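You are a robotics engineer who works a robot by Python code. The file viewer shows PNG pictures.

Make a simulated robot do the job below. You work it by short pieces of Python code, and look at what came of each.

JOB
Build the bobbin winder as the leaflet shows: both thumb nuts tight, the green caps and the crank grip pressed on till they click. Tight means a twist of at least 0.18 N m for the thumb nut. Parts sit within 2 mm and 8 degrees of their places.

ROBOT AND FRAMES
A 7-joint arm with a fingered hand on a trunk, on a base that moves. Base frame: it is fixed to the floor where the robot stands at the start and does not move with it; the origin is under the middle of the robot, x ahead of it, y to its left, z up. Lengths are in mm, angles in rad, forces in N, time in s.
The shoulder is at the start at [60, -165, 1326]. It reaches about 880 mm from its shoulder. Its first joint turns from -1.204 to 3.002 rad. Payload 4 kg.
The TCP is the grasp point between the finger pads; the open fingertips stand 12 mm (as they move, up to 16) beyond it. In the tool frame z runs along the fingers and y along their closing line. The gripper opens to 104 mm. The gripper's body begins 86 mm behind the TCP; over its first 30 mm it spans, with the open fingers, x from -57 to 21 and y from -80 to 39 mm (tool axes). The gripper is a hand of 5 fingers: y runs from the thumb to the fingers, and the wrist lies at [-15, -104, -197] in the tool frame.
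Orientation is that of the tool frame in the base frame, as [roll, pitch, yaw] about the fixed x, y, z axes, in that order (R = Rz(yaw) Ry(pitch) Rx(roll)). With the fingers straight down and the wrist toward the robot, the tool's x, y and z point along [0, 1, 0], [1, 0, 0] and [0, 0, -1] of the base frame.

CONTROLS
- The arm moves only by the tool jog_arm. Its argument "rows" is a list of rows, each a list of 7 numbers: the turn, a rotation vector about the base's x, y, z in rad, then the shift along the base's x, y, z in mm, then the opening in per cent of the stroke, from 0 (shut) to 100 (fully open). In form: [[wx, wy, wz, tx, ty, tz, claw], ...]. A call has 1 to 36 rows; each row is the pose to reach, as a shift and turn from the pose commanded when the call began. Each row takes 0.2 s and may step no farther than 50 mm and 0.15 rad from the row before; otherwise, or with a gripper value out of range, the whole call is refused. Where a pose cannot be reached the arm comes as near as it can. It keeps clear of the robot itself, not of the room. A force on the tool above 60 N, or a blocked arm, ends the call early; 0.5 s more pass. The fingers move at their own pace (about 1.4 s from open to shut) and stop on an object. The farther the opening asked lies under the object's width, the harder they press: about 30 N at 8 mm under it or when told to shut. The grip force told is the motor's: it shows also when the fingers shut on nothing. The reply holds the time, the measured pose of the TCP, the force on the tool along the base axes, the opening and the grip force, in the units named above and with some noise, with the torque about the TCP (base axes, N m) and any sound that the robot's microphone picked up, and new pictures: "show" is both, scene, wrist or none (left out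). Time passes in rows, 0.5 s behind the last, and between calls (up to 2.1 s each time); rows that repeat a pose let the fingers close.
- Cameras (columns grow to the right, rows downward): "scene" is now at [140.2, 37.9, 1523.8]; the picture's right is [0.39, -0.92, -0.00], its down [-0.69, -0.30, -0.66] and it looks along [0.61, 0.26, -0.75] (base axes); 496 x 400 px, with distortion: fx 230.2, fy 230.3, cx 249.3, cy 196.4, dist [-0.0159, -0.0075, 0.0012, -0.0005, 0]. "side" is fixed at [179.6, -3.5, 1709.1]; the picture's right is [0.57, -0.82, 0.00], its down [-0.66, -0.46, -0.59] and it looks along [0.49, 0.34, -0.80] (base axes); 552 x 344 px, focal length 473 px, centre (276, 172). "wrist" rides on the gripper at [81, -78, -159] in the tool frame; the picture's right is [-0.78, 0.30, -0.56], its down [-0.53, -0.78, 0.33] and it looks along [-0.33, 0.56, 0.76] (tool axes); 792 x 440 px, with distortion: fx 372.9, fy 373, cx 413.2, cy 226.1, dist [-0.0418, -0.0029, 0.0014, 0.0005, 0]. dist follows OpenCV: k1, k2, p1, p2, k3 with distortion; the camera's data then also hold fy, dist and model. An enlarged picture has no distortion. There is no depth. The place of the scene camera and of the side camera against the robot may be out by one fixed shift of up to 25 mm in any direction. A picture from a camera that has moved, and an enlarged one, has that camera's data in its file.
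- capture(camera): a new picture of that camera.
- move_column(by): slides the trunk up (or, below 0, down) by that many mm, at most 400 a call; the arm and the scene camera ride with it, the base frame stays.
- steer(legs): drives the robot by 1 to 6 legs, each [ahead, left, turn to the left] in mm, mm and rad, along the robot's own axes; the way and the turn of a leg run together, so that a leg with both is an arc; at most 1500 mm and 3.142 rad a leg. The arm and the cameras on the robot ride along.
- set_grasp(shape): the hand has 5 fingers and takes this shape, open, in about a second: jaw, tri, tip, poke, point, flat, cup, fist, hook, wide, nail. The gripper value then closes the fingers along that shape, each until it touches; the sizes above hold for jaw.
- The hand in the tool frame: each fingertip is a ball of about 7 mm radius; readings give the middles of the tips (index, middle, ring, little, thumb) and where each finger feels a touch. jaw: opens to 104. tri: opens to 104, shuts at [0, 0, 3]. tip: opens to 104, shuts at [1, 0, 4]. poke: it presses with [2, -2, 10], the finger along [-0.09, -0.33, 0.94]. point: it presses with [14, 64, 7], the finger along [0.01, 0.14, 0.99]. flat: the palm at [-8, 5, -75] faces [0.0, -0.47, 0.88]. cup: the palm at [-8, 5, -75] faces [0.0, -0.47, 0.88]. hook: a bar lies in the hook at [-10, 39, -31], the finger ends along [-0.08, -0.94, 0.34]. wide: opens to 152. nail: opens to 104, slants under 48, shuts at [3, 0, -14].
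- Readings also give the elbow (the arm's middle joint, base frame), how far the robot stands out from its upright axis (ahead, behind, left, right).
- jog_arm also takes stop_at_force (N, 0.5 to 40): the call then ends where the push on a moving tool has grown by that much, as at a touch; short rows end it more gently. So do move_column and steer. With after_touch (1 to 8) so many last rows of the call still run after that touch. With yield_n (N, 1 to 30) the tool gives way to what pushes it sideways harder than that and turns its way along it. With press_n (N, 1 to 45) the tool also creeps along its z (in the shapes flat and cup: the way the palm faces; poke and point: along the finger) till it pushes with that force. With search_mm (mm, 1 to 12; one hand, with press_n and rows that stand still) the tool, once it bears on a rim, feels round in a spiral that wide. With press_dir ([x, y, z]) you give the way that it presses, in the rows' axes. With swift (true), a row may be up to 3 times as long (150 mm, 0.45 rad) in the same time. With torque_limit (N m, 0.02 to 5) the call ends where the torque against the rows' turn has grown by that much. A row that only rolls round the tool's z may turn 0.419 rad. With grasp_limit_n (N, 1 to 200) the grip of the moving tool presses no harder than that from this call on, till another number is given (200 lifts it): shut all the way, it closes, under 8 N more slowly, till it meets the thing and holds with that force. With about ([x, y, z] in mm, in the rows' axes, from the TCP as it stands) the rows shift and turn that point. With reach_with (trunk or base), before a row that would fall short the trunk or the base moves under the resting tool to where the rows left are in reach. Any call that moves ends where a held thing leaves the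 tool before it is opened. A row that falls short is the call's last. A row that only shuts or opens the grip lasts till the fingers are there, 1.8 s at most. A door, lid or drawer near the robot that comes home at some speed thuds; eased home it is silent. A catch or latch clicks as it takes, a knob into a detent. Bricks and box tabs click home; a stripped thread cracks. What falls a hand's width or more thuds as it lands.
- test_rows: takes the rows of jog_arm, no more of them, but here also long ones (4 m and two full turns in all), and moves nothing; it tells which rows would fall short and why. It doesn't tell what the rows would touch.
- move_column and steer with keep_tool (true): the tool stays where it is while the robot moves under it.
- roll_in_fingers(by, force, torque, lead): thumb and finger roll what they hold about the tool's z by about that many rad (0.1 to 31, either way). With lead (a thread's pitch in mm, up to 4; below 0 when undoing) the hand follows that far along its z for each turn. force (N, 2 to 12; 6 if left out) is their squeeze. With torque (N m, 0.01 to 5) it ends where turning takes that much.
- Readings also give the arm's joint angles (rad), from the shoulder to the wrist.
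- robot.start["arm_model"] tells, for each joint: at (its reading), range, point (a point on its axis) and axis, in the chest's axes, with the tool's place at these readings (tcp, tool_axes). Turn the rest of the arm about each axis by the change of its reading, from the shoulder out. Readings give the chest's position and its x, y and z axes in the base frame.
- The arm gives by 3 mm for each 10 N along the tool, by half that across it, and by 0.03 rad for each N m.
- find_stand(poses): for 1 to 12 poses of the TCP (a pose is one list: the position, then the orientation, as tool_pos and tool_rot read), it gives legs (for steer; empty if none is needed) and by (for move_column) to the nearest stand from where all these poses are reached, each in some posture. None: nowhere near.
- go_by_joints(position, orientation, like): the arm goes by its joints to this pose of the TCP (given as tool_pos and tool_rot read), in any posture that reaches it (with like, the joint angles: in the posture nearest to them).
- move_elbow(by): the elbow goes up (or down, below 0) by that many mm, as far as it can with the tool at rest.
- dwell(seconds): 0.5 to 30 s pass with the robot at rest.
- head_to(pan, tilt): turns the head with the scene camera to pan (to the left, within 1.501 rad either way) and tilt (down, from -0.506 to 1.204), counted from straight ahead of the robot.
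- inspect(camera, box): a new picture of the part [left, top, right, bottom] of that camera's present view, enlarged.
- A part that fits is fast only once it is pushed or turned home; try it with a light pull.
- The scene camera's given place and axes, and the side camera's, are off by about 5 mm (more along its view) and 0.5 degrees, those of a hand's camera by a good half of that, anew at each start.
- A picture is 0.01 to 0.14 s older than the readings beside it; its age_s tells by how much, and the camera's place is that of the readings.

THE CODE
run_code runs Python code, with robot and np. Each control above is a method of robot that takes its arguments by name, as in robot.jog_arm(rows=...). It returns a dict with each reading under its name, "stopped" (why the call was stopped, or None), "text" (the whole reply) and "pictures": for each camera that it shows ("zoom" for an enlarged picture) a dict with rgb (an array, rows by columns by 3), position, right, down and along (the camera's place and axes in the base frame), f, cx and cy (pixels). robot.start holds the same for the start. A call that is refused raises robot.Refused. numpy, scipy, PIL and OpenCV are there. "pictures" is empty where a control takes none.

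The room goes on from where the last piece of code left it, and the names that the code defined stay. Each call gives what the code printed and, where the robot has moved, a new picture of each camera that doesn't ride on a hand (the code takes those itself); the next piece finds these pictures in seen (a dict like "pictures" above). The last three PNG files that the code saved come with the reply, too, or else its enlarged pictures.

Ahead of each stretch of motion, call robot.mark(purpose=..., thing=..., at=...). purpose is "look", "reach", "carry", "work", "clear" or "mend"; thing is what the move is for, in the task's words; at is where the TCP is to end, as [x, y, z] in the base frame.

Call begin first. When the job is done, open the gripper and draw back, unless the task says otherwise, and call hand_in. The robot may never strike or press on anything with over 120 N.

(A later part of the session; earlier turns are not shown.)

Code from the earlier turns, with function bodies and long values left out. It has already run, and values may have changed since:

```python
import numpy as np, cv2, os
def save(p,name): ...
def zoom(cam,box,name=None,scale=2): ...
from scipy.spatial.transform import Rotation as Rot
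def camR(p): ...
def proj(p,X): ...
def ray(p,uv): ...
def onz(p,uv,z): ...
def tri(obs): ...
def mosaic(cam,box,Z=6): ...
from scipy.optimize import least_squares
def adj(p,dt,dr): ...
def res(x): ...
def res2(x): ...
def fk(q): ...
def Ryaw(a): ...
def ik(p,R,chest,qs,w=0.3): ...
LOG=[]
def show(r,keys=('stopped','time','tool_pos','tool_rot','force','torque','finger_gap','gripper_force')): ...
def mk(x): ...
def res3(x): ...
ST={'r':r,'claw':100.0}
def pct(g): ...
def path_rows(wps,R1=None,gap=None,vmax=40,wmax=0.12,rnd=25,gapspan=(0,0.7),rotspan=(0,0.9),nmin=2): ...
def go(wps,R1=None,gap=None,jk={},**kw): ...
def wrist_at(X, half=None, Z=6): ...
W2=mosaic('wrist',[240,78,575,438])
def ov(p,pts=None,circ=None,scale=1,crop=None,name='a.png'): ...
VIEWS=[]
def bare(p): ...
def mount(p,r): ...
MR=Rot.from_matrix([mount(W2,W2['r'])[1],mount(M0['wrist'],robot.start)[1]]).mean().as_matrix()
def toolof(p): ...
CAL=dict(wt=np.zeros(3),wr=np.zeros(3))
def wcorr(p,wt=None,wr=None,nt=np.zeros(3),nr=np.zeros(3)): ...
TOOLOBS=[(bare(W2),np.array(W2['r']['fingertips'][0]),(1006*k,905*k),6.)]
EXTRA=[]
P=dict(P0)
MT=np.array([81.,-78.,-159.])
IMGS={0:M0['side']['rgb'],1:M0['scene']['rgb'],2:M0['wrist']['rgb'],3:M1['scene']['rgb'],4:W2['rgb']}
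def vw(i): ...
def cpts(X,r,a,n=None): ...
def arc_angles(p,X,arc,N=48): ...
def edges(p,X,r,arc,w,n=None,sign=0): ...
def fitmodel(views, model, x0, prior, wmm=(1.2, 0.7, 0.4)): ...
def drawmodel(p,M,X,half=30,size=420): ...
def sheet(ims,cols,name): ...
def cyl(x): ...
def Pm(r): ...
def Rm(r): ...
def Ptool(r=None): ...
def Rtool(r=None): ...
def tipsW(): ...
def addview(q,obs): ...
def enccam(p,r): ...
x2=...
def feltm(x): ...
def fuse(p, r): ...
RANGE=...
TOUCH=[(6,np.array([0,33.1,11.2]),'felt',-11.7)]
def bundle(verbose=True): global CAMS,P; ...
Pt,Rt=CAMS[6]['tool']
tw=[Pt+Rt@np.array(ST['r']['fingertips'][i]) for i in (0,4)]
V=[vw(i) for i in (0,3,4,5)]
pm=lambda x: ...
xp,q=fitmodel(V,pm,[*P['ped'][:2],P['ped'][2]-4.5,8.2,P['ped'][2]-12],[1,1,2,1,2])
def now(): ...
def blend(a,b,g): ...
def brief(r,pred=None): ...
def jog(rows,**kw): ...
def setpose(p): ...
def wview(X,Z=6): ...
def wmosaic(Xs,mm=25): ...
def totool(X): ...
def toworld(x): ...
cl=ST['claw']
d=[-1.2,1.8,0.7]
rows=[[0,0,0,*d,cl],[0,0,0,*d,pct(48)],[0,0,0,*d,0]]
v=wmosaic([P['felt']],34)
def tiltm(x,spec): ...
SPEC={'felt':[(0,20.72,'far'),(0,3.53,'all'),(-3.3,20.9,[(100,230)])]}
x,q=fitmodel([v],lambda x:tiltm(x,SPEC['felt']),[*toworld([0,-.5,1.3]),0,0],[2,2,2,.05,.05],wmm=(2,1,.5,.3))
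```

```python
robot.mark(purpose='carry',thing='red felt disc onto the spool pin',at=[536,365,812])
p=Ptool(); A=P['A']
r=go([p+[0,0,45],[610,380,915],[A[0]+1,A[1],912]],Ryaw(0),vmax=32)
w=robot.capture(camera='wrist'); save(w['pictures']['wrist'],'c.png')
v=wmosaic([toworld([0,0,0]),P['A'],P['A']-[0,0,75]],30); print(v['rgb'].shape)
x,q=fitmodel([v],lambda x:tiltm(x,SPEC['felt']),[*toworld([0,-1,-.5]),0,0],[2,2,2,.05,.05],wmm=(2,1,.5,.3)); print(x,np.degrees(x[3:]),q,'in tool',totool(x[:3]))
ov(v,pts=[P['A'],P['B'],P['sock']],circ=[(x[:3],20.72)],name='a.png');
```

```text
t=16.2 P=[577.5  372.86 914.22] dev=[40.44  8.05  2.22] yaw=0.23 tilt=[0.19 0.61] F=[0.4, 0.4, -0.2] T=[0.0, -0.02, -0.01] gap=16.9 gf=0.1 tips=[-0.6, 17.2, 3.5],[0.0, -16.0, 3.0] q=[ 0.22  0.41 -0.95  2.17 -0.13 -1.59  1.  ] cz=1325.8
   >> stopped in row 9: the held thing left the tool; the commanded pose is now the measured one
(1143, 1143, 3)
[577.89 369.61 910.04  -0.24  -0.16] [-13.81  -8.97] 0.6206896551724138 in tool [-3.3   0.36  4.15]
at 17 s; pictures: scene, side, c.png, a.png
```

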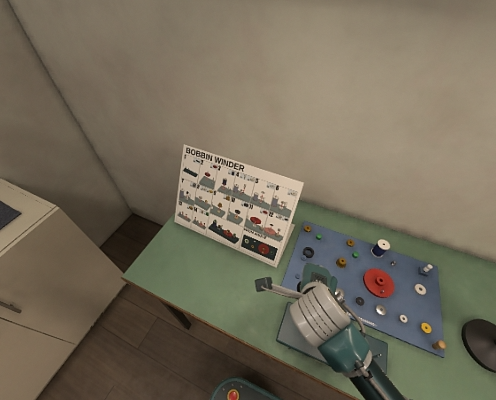

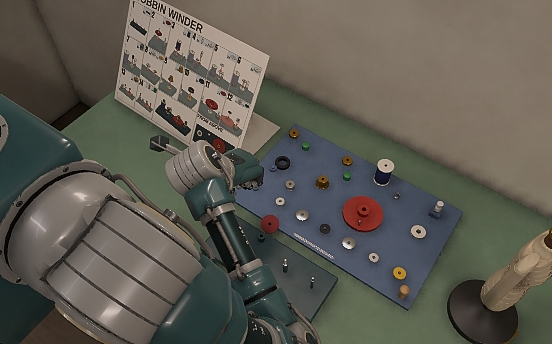

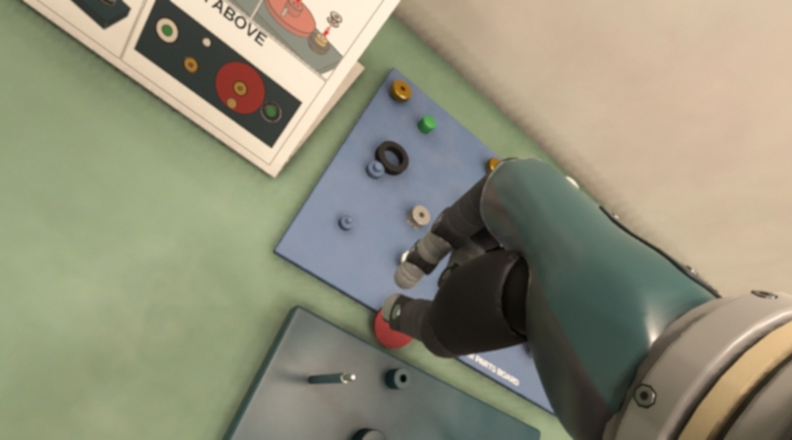

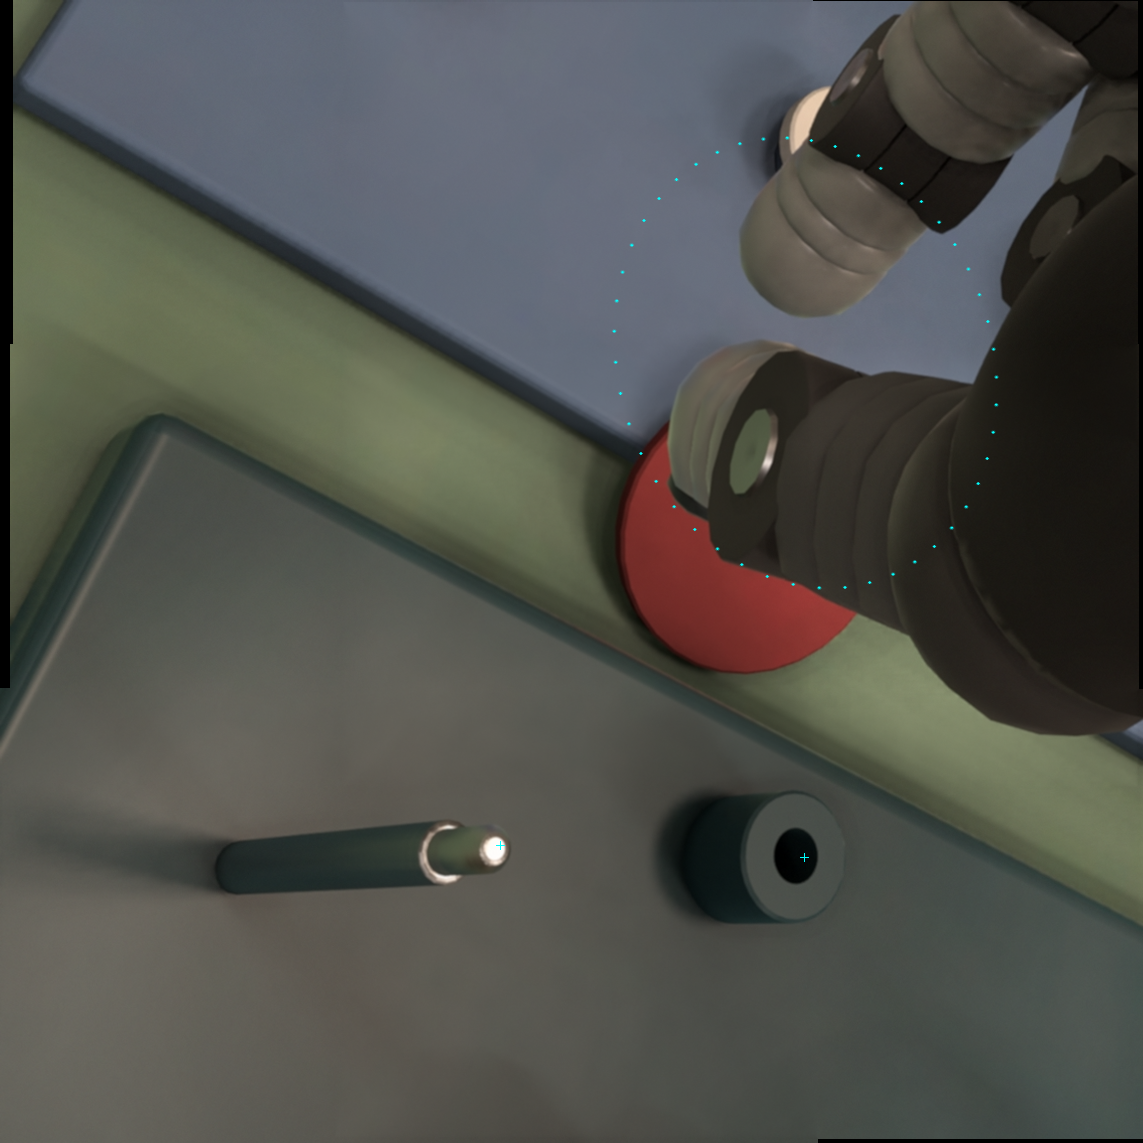

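```python
W7=v; W7['r']=ST['r']
s1=zoom('side',[225,195,317,252],'a.png',scale=2)
def fixedcam(p,kind):
    x=CAL['x']; 
    return adj(p,x[0:3]+x[18:21],x[3:6]) if kind=='side' else adj(p,x[6:9]+x[18:21]+VIEWS[3]['nz'][:3],x[9:12]+VIEWS[3]['nz'][3:])
s1=fixedcam(s1,'side')
W7b=wmosaic([P['nut1'],P['felt'],P['bobbin'],P['cNL'],P['ped']],22); print(W7b['rgb'].shape)
ov(W7b,pts=list(P.values()),name='b.png');
```

```text
(1251, 1189, 3)
at 17 s; pictures: a.png, b.png
```

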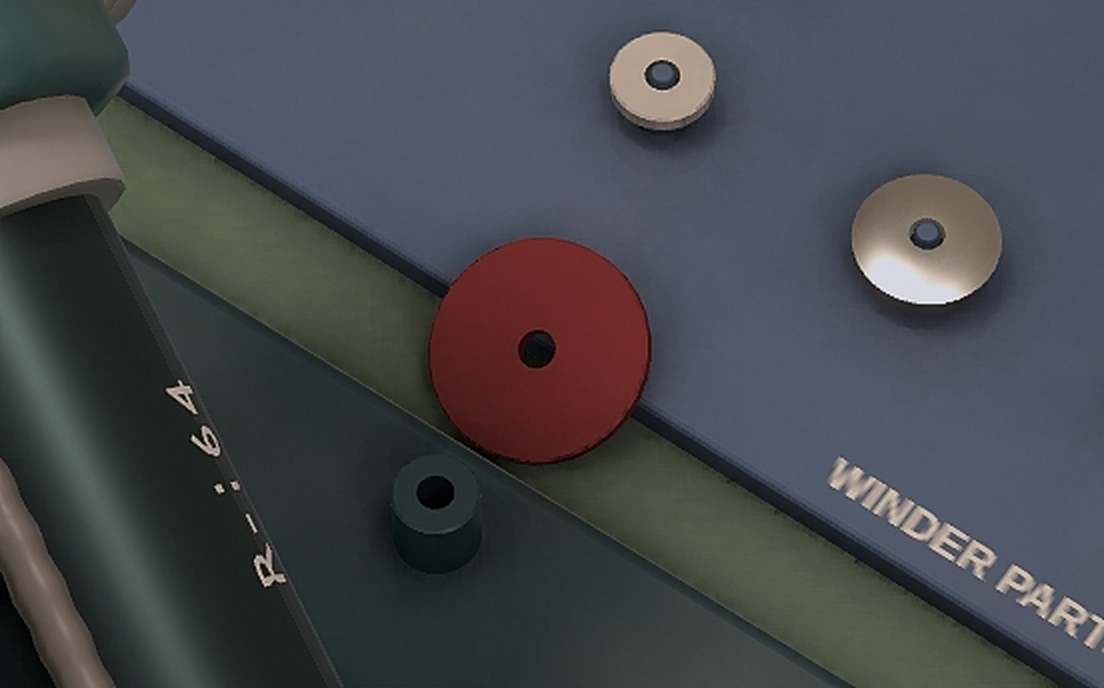

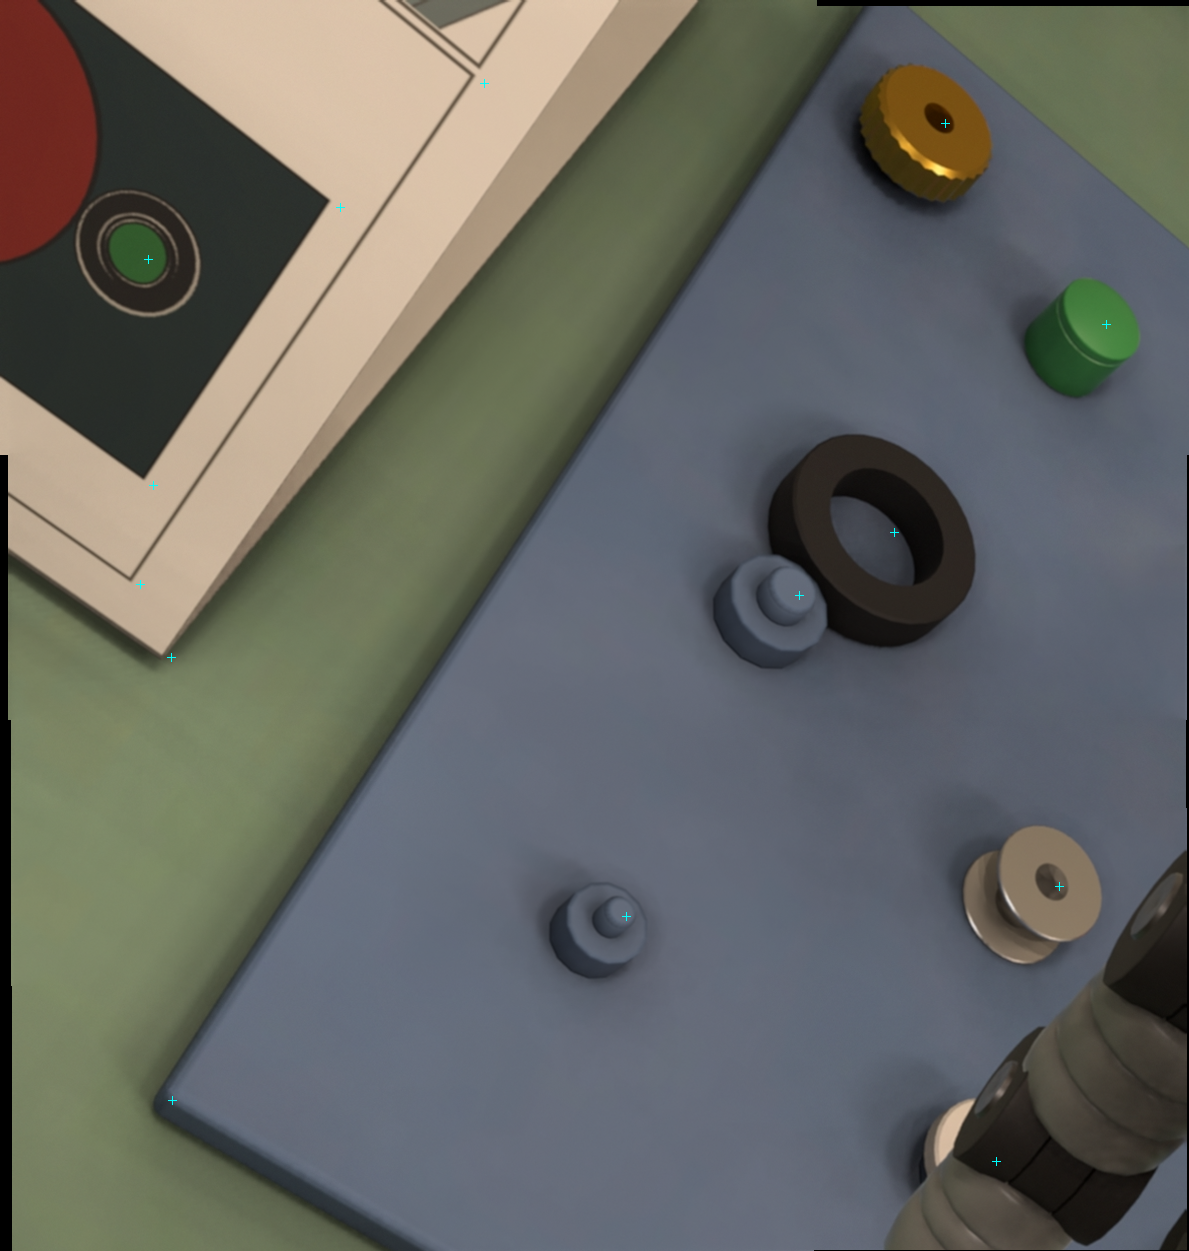

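```python
obs={n:(*u,sg) for n,(u,sg) in dict(nut1=((939,117),1),cap1=((1099,320),3),ped=((792,591),1),bobbin=((1052,882),1),tyre=((886,527),2),l1=((163,656),1.2),l2=((329,201),1.2),l3=((144,478),1.2),l4=((131,579),1.2),l5=((473,75),1.2),l6=((138,253),1.2)).items()}
off=np.array([W7b['cx']-W7['cx'],W7b['cy']-W7['cy']])
obs['A']=(*(np.array([493,849])+off),1.0); obs['sock']=(*(np.array([795.5,855.5])+off),1.0)
addview(W7b,obs); bundle(verbose=['A','B','sock','felt','ped','nut1','bobbin','tyre','w1'])
i7=len(VIEWS)-1
def withcam(p,c):
    q=dict(p); 
    for k in('position','right','down','along','tool'): q[k]=c[k]
    return q
ST['pose']=CAMS[i7]['tool']; W7=withcam(W7,CAMS[i7])
s1=fixedcam(zoom('side',[225,195,317,252]),'side')
sp=[(0,20.72,'far'),(0,3.53,'all'),(0,20.6,'near')]
c=onz(s1,[(538/2,349/2)],794)[0]; print(c)
xf,q=fitmodel([s1],lambda x:tiltm(x,sp),[*c,-0.3,0],[2,2,1,.2,.2],wmm=(2,1,.5)); print(xf,q)
xf,q=fitmodel([s1,W7],lambda x:tiltm(x,sp),xf,[2,2,2,.2,.2],wmm=(2,1,.5)); print(xf,q,np.degrees(np.arctan(xf[3:])))
sheet([drawmodel(p,tiltm(xf,sp),xf[:3],30,600) for p in (s1,W7)],2,'a.png')
print('base back edge',onz(W7,[(300,500),(1000,870)],800), 'board edge',onz(W7,[(100,115),(600,425)],790.5))
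```

```text
cost 44.8 n 202 wt [ 1.73 -5.46 -8.79] (cam axes [  1.95   0.4  -10.3 ] ) +- [0.8  0.89 0.8 ] wr [-0.12  4.48 -0.53] +- [1.83 1.65 1.64]
  A [535.37 364.91 871.3 ] +- [0.89 0.76 0.75]
  B [510.56 308.15 859.87] +- [0.95 0.76 0.77]
  sock [561.48 301.94 816.06] +- [0.91 0.76 0.69]
  felt [665.49 393.59 802.04] +- [0.83 0.75 0.57]
  w1 [664.36 323.45 801.99] +- [0.89 0.76 0.69]
  nut1 [851.78 409.   804.52] +- [1.01 0.82 0.78]
  bobbin [716.08 330.47 803.11] +- [0.91 0.77 0.74]
  tyre [761.17 382.36 800.79] +- [1.13 0.82 1.06]
  ped [735.99 392.2  801.81] +- [0.89 0.77 0.69]
  view 5 wrist noise [-0.1   0.5   0.31] [-0.22  0.18  0.36] {}
  view 6 wrist noise [-0.36 -0.15 -0.09] [-0.    0.01  0.01] {}
  view 7 wrist noise [ 0.25 -0.85 -0.06] [-0.52  0.39 -0.92] {}
[605.94 311.14 794.  ]
[605.73 311.32 794.39  -0.49  -0.03] 0.9893617021276596
[605.88 311.48 794.08  -0.45  -0.  ] 0.8027210884353742 [-24.2  -0.1]
base back edge [[577.08 377.68 800.  ]
 [576.67 259.8  800.  ]] board edge [[612.69 422.75 790.5 ]
 [609.33 339.62 790.5 ]]
at 17 s; pictures: a.png
```

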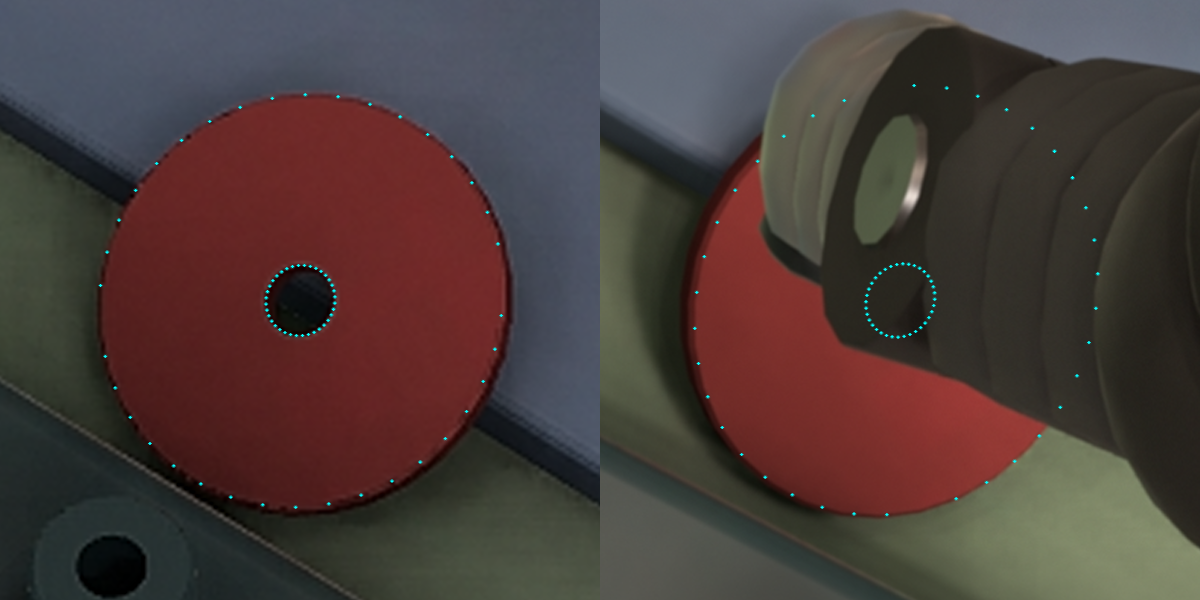

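```python
robot.mark(purpose='mend',thing='pick up the fallen red felt disc',at=[607,311,785])
r=robot.set_grasp(shape='nail'); ST['claw']=100.; brief(r,ST['pose'])
rows=path_rows([[600,325,880],[607,311.5,830]],Ryaw(88),gap=48,rotspan=(0,0.8))
print(len(rows),robot.test_rows(rows=rows)['text'])
```

```text
t=17.6 P=[578.08 372.48 914.28] dev=[0.67 0.94 0.25] yaw=0.21 tilt=[0.18 0.6 ] F=[0.3, 0.1, -0.1] T=[-0.01, 0.0, 0.02] gap=94.3 gf=0.0 tips=[0.0, 51.6, 4.4],[0.0, -57.0, 1.5] q=[ 0.22  0.41 -0.95  2.17 -0.13 -1.59  1.  ] cz=1326.3
23 every row is in reach
fingertips at the last pose, as now bent (base frame): [[609.0, 368.0, 827.0], [615.0, 307.0, 877.0], [631.0, 304.0, 885.0], [642.0, 302.0, 892.0], [604.0, 252.0, 829.0]]
at 19 s; pictures: scene, side
```

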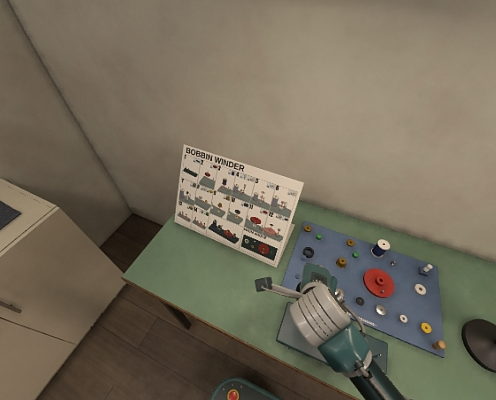

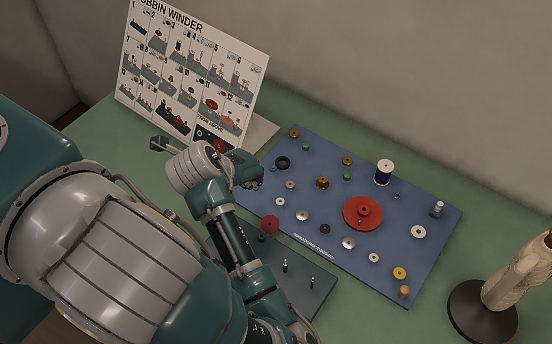

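```python
r=go([[600,325,885],[607,311.5,825]],Ryaw(88),gap=48,rotspan=(0,0.92),wmax=0.145)
print(r['fingertips'])
v=wmosaic([toworld([0,0,-14]),xf[:3]],45); print(v['rgb'].shape)
ov(v,pts=list(P.values()),circ=[(t,7,'ball') for t in tipsW()],name='a.png');
zoom('side',[215,165,307,222],'b.png',scale=2)
zoom('scene',[285,245,368,312],'c.png',scale=2);
```

```text
t=24.5 P=[606.37 311.74 825.11] dev=[-1.26  0.48  0.23] yaw=88.01 tilt=[-0.    0.12] F=[0.4, 0.2, 0.2] T=[-0.01, 0.03, -0.01] gap=48.1 gf=0.2 tips=[0.2, 31.3, -13.8],[-0.1, -32.4, -13.5] q=[ 0.66  0.77 -1.26  1.66  1.42 -0.81 -0.92] cz=1326.6
[[0.2, 31.3, -13.8], [-8.3, -4.4, -45.8], [-25.0, -6.2, -55.7], [-37.0, -8.8, -61.6], [-0.1, -32.4, -13.5]]
(1059, 1230, 3)
at 24 s; pictures: scene, side, a.png, b.png, c.png
```

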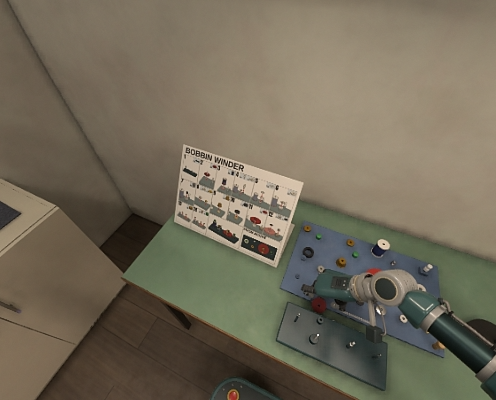

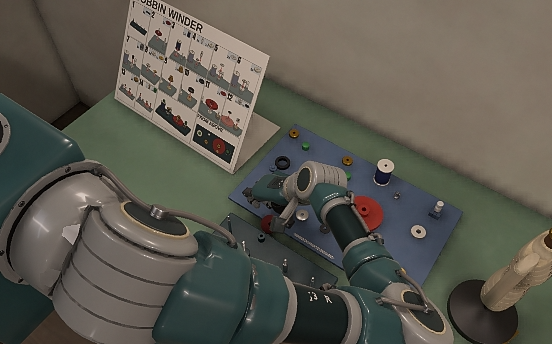

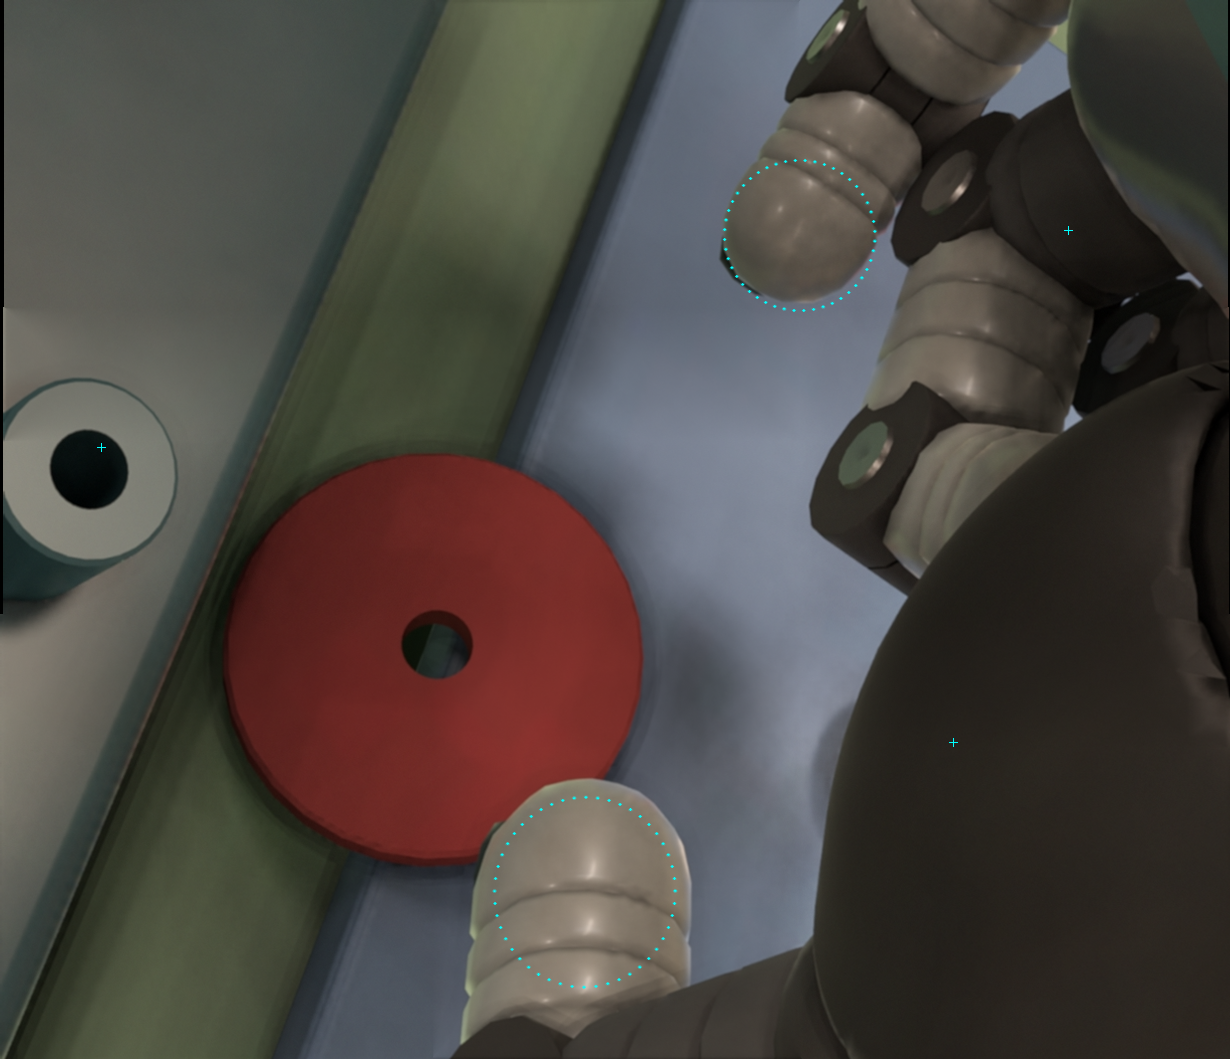

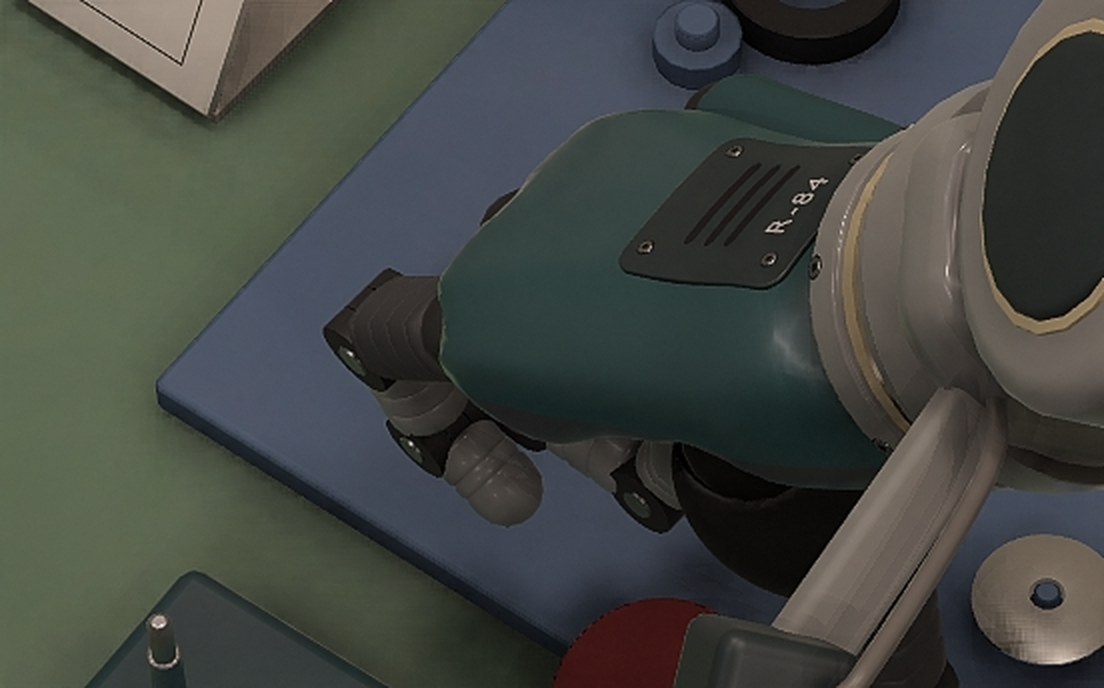

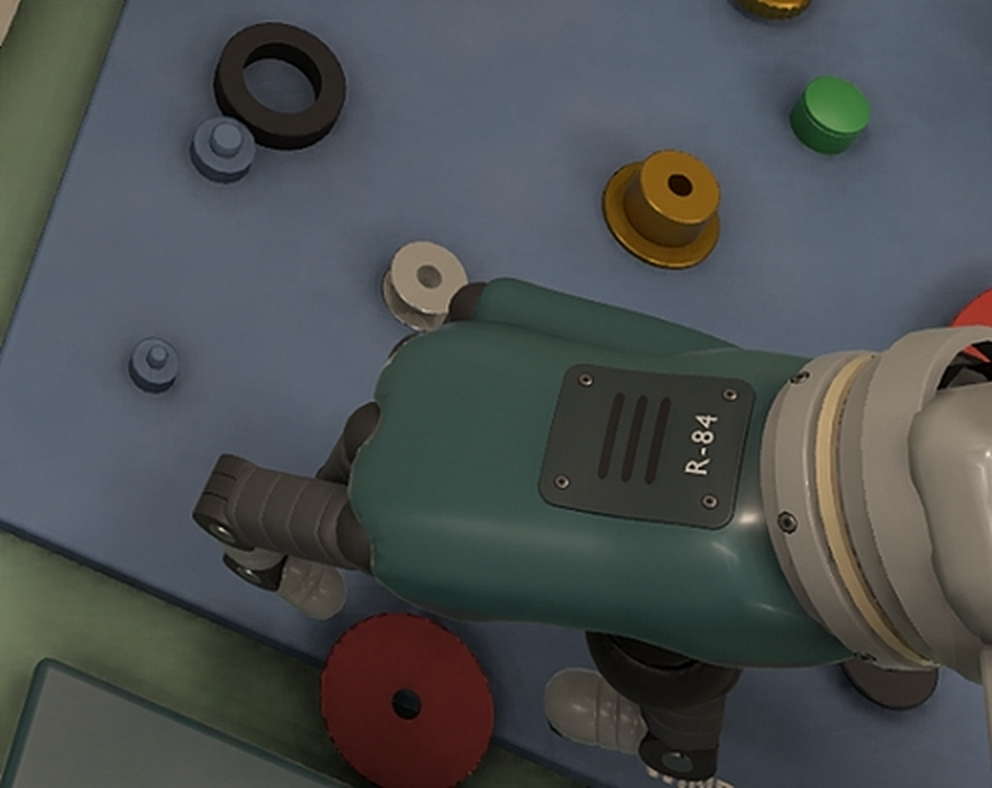

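```python
W8=v
sp8=[(0,20.72,'all'),(0,3.53,'all')]
c8=onz(W8,[(437,644)],794.1)[0]
x8,q=fitmodel([W8],lambda x:tiltm(x,sp8),[*c8,-0.45,0],[2,2,2,.1,.1],wmm=(1.5,1,.5,.3)); print(x8,q)
s1=fixedcam(zoom('side',[225,195,317,252]),'side')
P['feltF']=xf[:3].copy()
VIEWS[0]['obs']['feltF']=(*proj(CAMS[0],onz(CAMS[0],[proj(CAMS[0],[605.73,311.32,794.39])[0]],794.39))[0],0.5)
addview(W8,{'sock':(89,469,0.8),'feltF':(*proj(W8,x8[:3])[0],0.6)})
RANGE.append((len(VIEWS)-1,'feltF',np.linalg.norm(x8[:3]-W8['position'])/20.72))
TOOLOBS.append((W8['raw'],np.array(ST['r']['fingertips'][0]),(800,228),7.))
TOOLOBS.append((W8['raw'],np.array(ST['r']['fingertips'][4]),(582,888),9.))
bundle(verbose=['A','B','sock','felt','feltF','w1'])
ST['pose']=CAMS[-1]['tool']; print(ST['pose'][0],totool(P['feltF']))
W8=withcam(W8,CAMS[-1])
print('board edge',onz(W8,[(684,5),(528,465),(355,860),(290,1050)],790.6))
ov(W8,pts=list(P.values()),circ=[(t,rr,'ball') for t,rr in zip(tipsW(),(7,8.2))],name='a.png',scale=0.7);
```

```text
[604.8  308.14 796.12  -0.45   0.03] 0.8279569892473119
cost 48.6 n 210 wt [ 0.92 -4.95 -8.03] (cam axes [ 2.31  0.68 -9.17] ) +- [0.54 0.53 0.73] wr [-0.76  4.01 -0.92] +- [1.79 1.62 1.61]
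  A [535.99 363.94 870.7 ] +- [0.48 0.44 0.71]
  B [511.23 307.18 859.27] +- [0.56 0.45 0.72]
  sock [562.12 301.01 815.58] +- [0.48 0.44 0.62]
  felt [666.13 392.63 801.52] +- [0.43 0.43 0.55]
  w1 [665.04 322.47 801.47] +- [0.49 0.45 0.66]
  feltF [605.53 309.47 795.73] +- [0.5  0.47 0.81]
  view 6 wrist noise [-0.24 -0.38 -0.23] [0.01 0.18 0.02] {}
  view 7 wrist noise [ 0.2  -0.97 -0.05] [-0.56  0.4  -0.97] {}
  view 8 wrist noise [-0.08  0.74  0.09] [ 0.29 -0.06  0.3 ] {}
[606.3  312.48 825.2 ] [ 0.66 -3.1  29.46]
board edge [[610.36 399.23 790.6 ]
 [610.79 334.04 790.6 ]
 [607.22 288.53 790.6 ]
 [607.47 270.61 790.6 ]]
at 24 s; pictures: a.png
```

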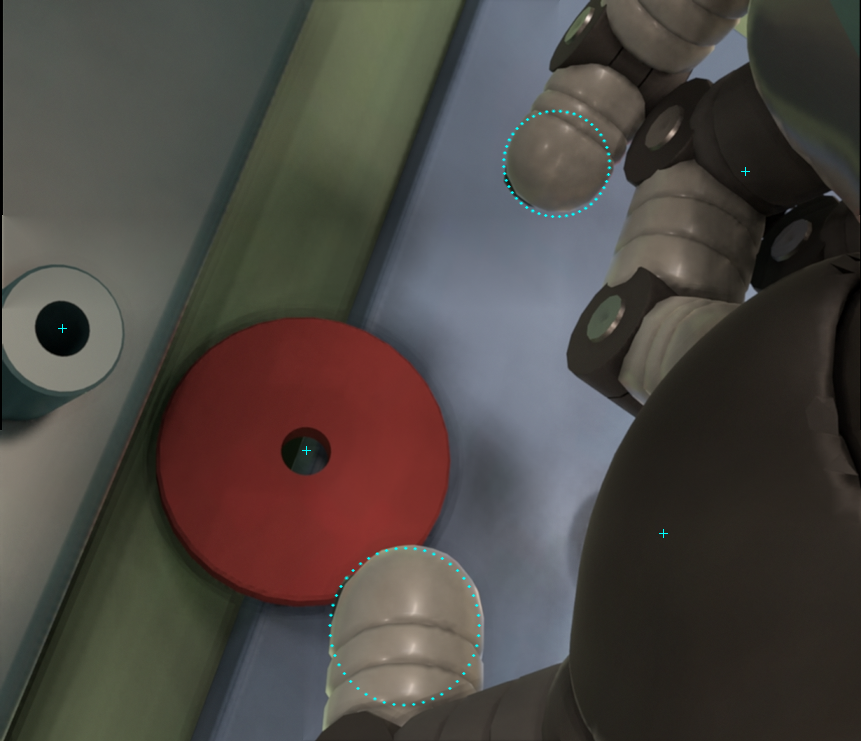

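```python
r=go([[607.3,310.0,790]],Ryaw(89),vmax=14)
v=wmosaic([P['feltF']],36)
sp8=[(0,20.72,'all'),(0,3.53,'all')]
x8,q=fitmodel([v],lambda x:tiltm(x,sp8),[*P['feltF'],-0.45,0],[2,2,1,.05,.05],wmm=(2,1,.5,.3)); print(x8,q,totool(x8[:3]))
ov(v,pts=list(P.values()),circ=[(t,rr,'ball') for t,rr in zip(tipsW(),(7,8.2))],name='a.png');
p=zoom('scene',[295,280,345,320],'b.png',scale=2)
```

```text
t=25.8 P=[607.24 309.35 789.25] dev=[-0.12 -1.3  -1.51] yaw=89.00 tilt=[-0.01 -0.1 ] F=[0.9, -0.4, -0.1] T=[0.05, -0.01, 0.0] gap=48.1 gf=0.0 tips=[0.2, 31.3, -13.8],[-0.1, -32.4, -13.5] q=[ 0.64  0.72 -1.29  1.54  1.46 -0.77 -1.03] cz=1327.5
[605.52 309.38 795.76  -0.46   0.03] 0.8470588235294118 [ 1.72 -0.01 -6.51]
at 26 s; pictures: scene, side, a.png, b.png
```

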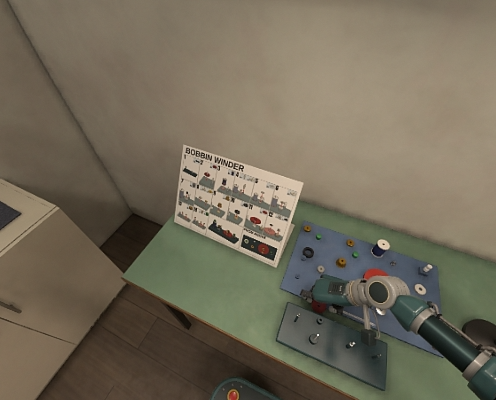

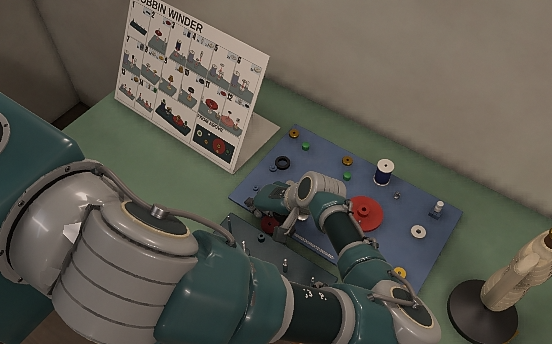

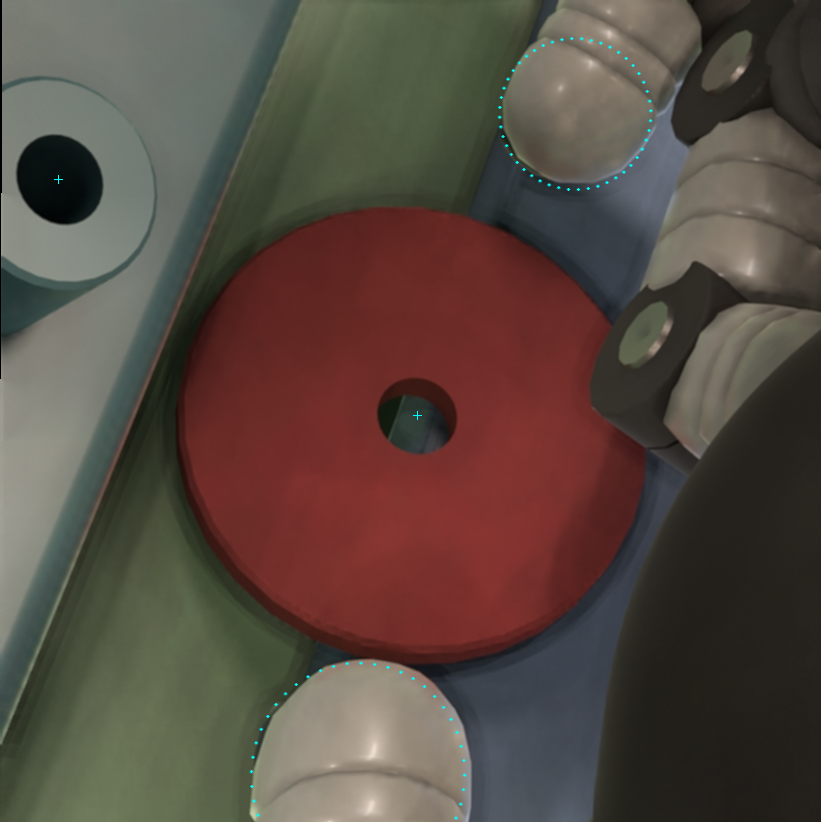

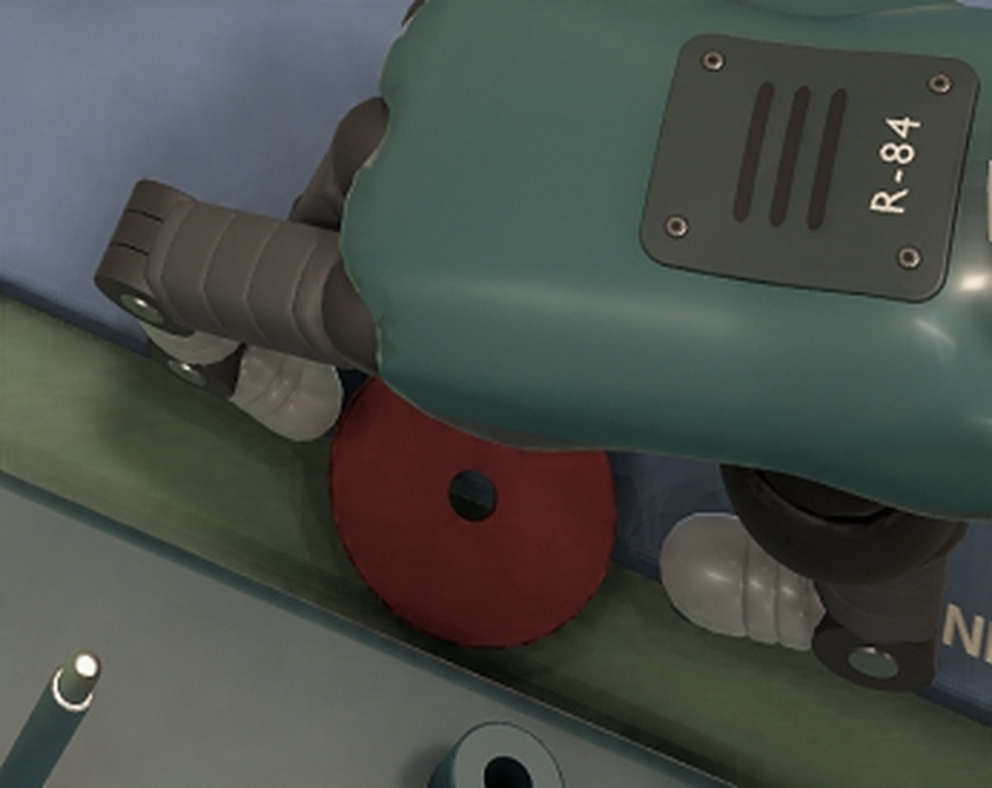

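```python
cl=ST['claw']
r=jog([[0,0,0,0,0,0,cl]]*6,press_n=3)
v=wmosaic([P['feltF']],36)
x8,q=fitmodel([v],lambda x:tiltm(x,sp8),[*P['feltF'],-0.45,0],[2,2,1,.05,.05],wmm=(2,1,.5,.3)); print(x8,q,totool(x8[:3]))
ov(v,pts=list(P.values()),circ=[(t,rr,'ball') for t,rr in zip(tipsW(),(7,8.2))],name='a.png');
```

```text
t=27.3 P=[607.26 309.   781.93] dev=None yaw=88.99 tilt=[ 0.01 -0.2 ] F=[0.3, -1.1, 0.2] T=[-0.03, -0.02, -0.01] gap=48.1 gf=0.0 tips=[0.2, 31.3, -13.8],[-0.1, -32.4, -13.5] q=[ 0.63  0.71 -1.29  1.52  1.47 -0.76 -1.05] cz=1327.5
   >> mean force: [0.24, -0.24, 0.05]
[606.02 309.2  795.77  -0.46   0.04] 0.7282608695652174 [  1.24   0.12 -13.84]
at 27 s; pictures: scene, side, a.png
```

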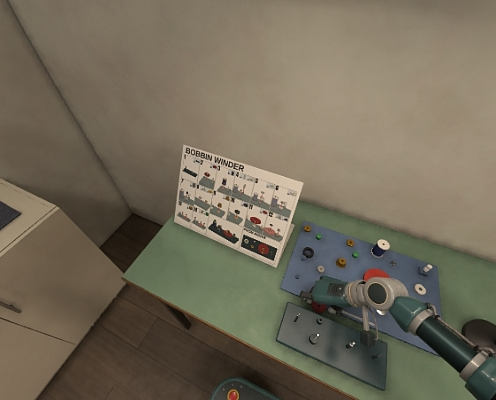

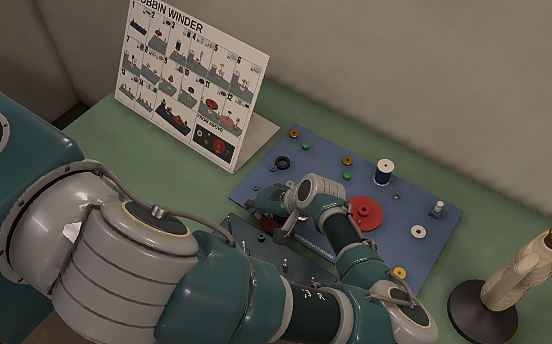

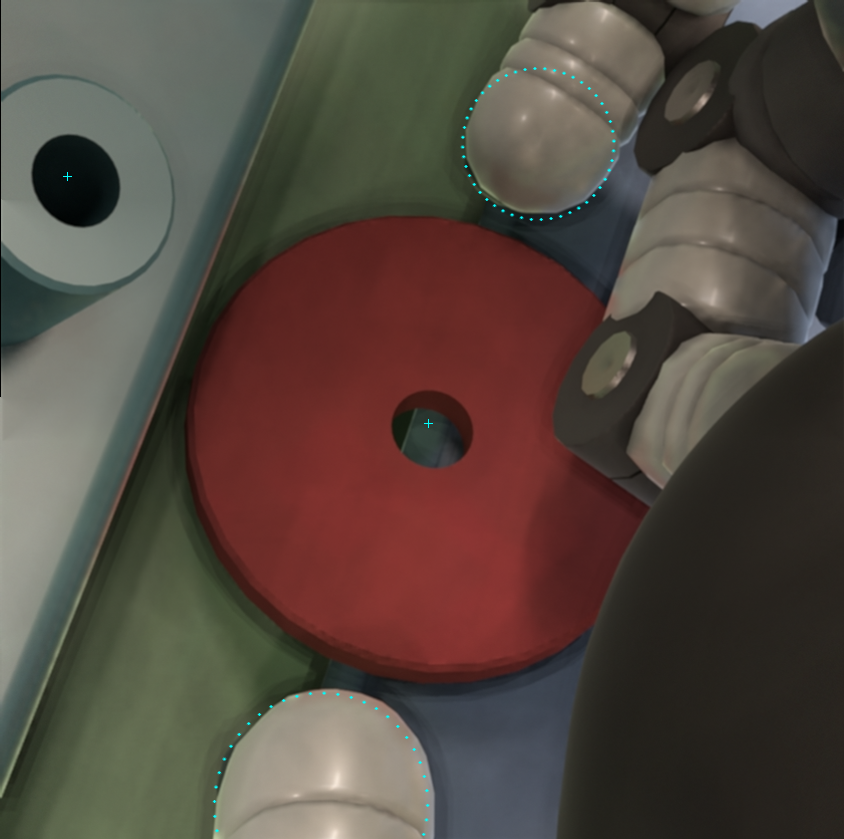

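```python
r=jog([[0,0,0,0,0,0,cl]]*4,press_n=3)
v=wmosaic([P['feltF']],36)
x8,q=fitmodel([v],lambda x:tiltm(x,sp8),[*P['feltF'],-0.45,0],[2,2,1,.05,.05],wmm=(2,1,.5,.3)); print(x8,q,totool(x8[:3]))
ov(v,pts=list(P.values()),circ=[(t,rr,'ball') for t,rr in zip(tipsW(),(7,8.2))],name='a.png');
```

```text
t=28.5 P=[607.24 309.29 779.86] dev=None yaw=88.96 tilt=[ 0.   -0.13] F=[-1.5, -0.4, 4.0] T=[0.01, -0.05, 0.02] gap=48.1 gf=0.1 tips=[0.2, 31.3, -13.8],[0.9, -32.1, -13.9] q=[ 0.63  0.71 -1.28  1.51  1.47 -0.76 -1.06] cz=1328.1
   >> mean force: [-1.08, -0.44, 2.97]
   >> touch: [[-3.1, 26.8, -8.4], -, -, -, [-3.1, -31.7, -8.8]]
[605.65 309.38 794.35  -0.46   0.03] 0.8045977011494253 [  1.58   0.03 -14.49]
at 29 s; pictures: scene, side, a.png
```

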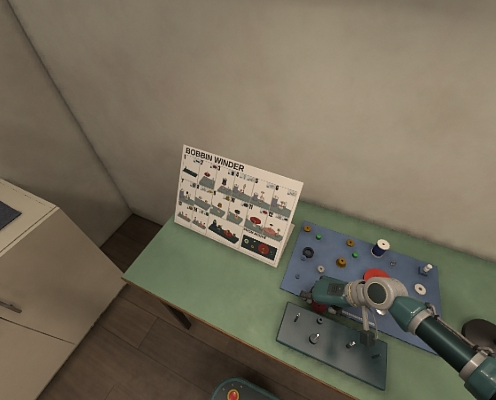

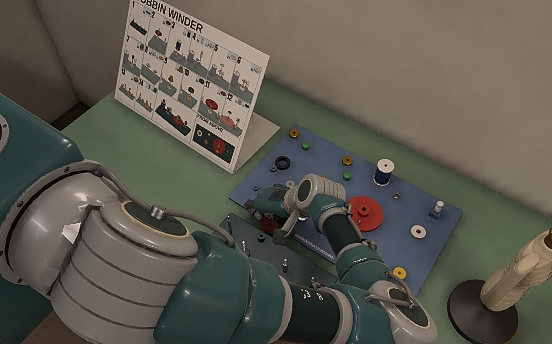

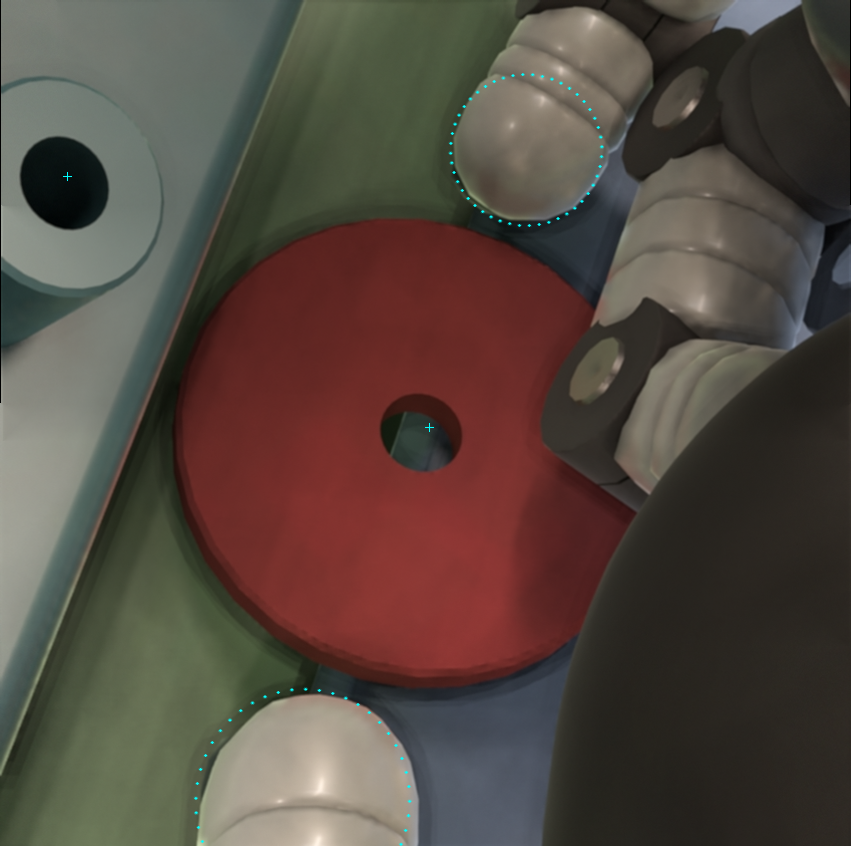

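```python
r=jog([[0,0,0,0,0,0,0]]*2,press_n=3,grasp_limit_n=4)
v=wmosaic([P['feltF']],36)
x8,q=fitmodel([v],lambda x:tiltm(x,sp8),[*P['feltF'],-0.45,0],[3,3,3,.3,.1],wmm=(3,2,1,.5,.3)); print(x8,q,totool(x8[:3]))
ov(v,pts=list(P.values()),circ=[(t,rr,'ball') for t,rr in zip(tipsW(),(7,8.2))],name='a.png');
p=zoom('scene',[295,280,345,320],'b.png',scale=2)
```

```text
t=29.4 P=[607.25 309.31 780.05] dev=None yaw=88.98 tilt=[0.04 0.09] F=[-1.5, -0.5, 0.2] T=[0.01, 0.0, 0.03] gap=35.1 gf=4.5 tips=[1.6, 24.4, -13.2],[1.3, -26.1, -14.6] q=[ 0.62  0.71 -1.28  1.51  1.48 -0.76 -1.06] cz=1328.1
   >> mean force: [-0.99, 0.85, 2.07]
   >> touch: [[-1.2, 22.3, -10.6], -, -, -, [-1.2, -21.2, -12.1]]
[605.27 306.85 795.11  -0.47   0.02] 0.8292682926829268 [  1.93  -2.46 -15.07]
at 29 s; pictures: scene, side, a.png, b.png
```

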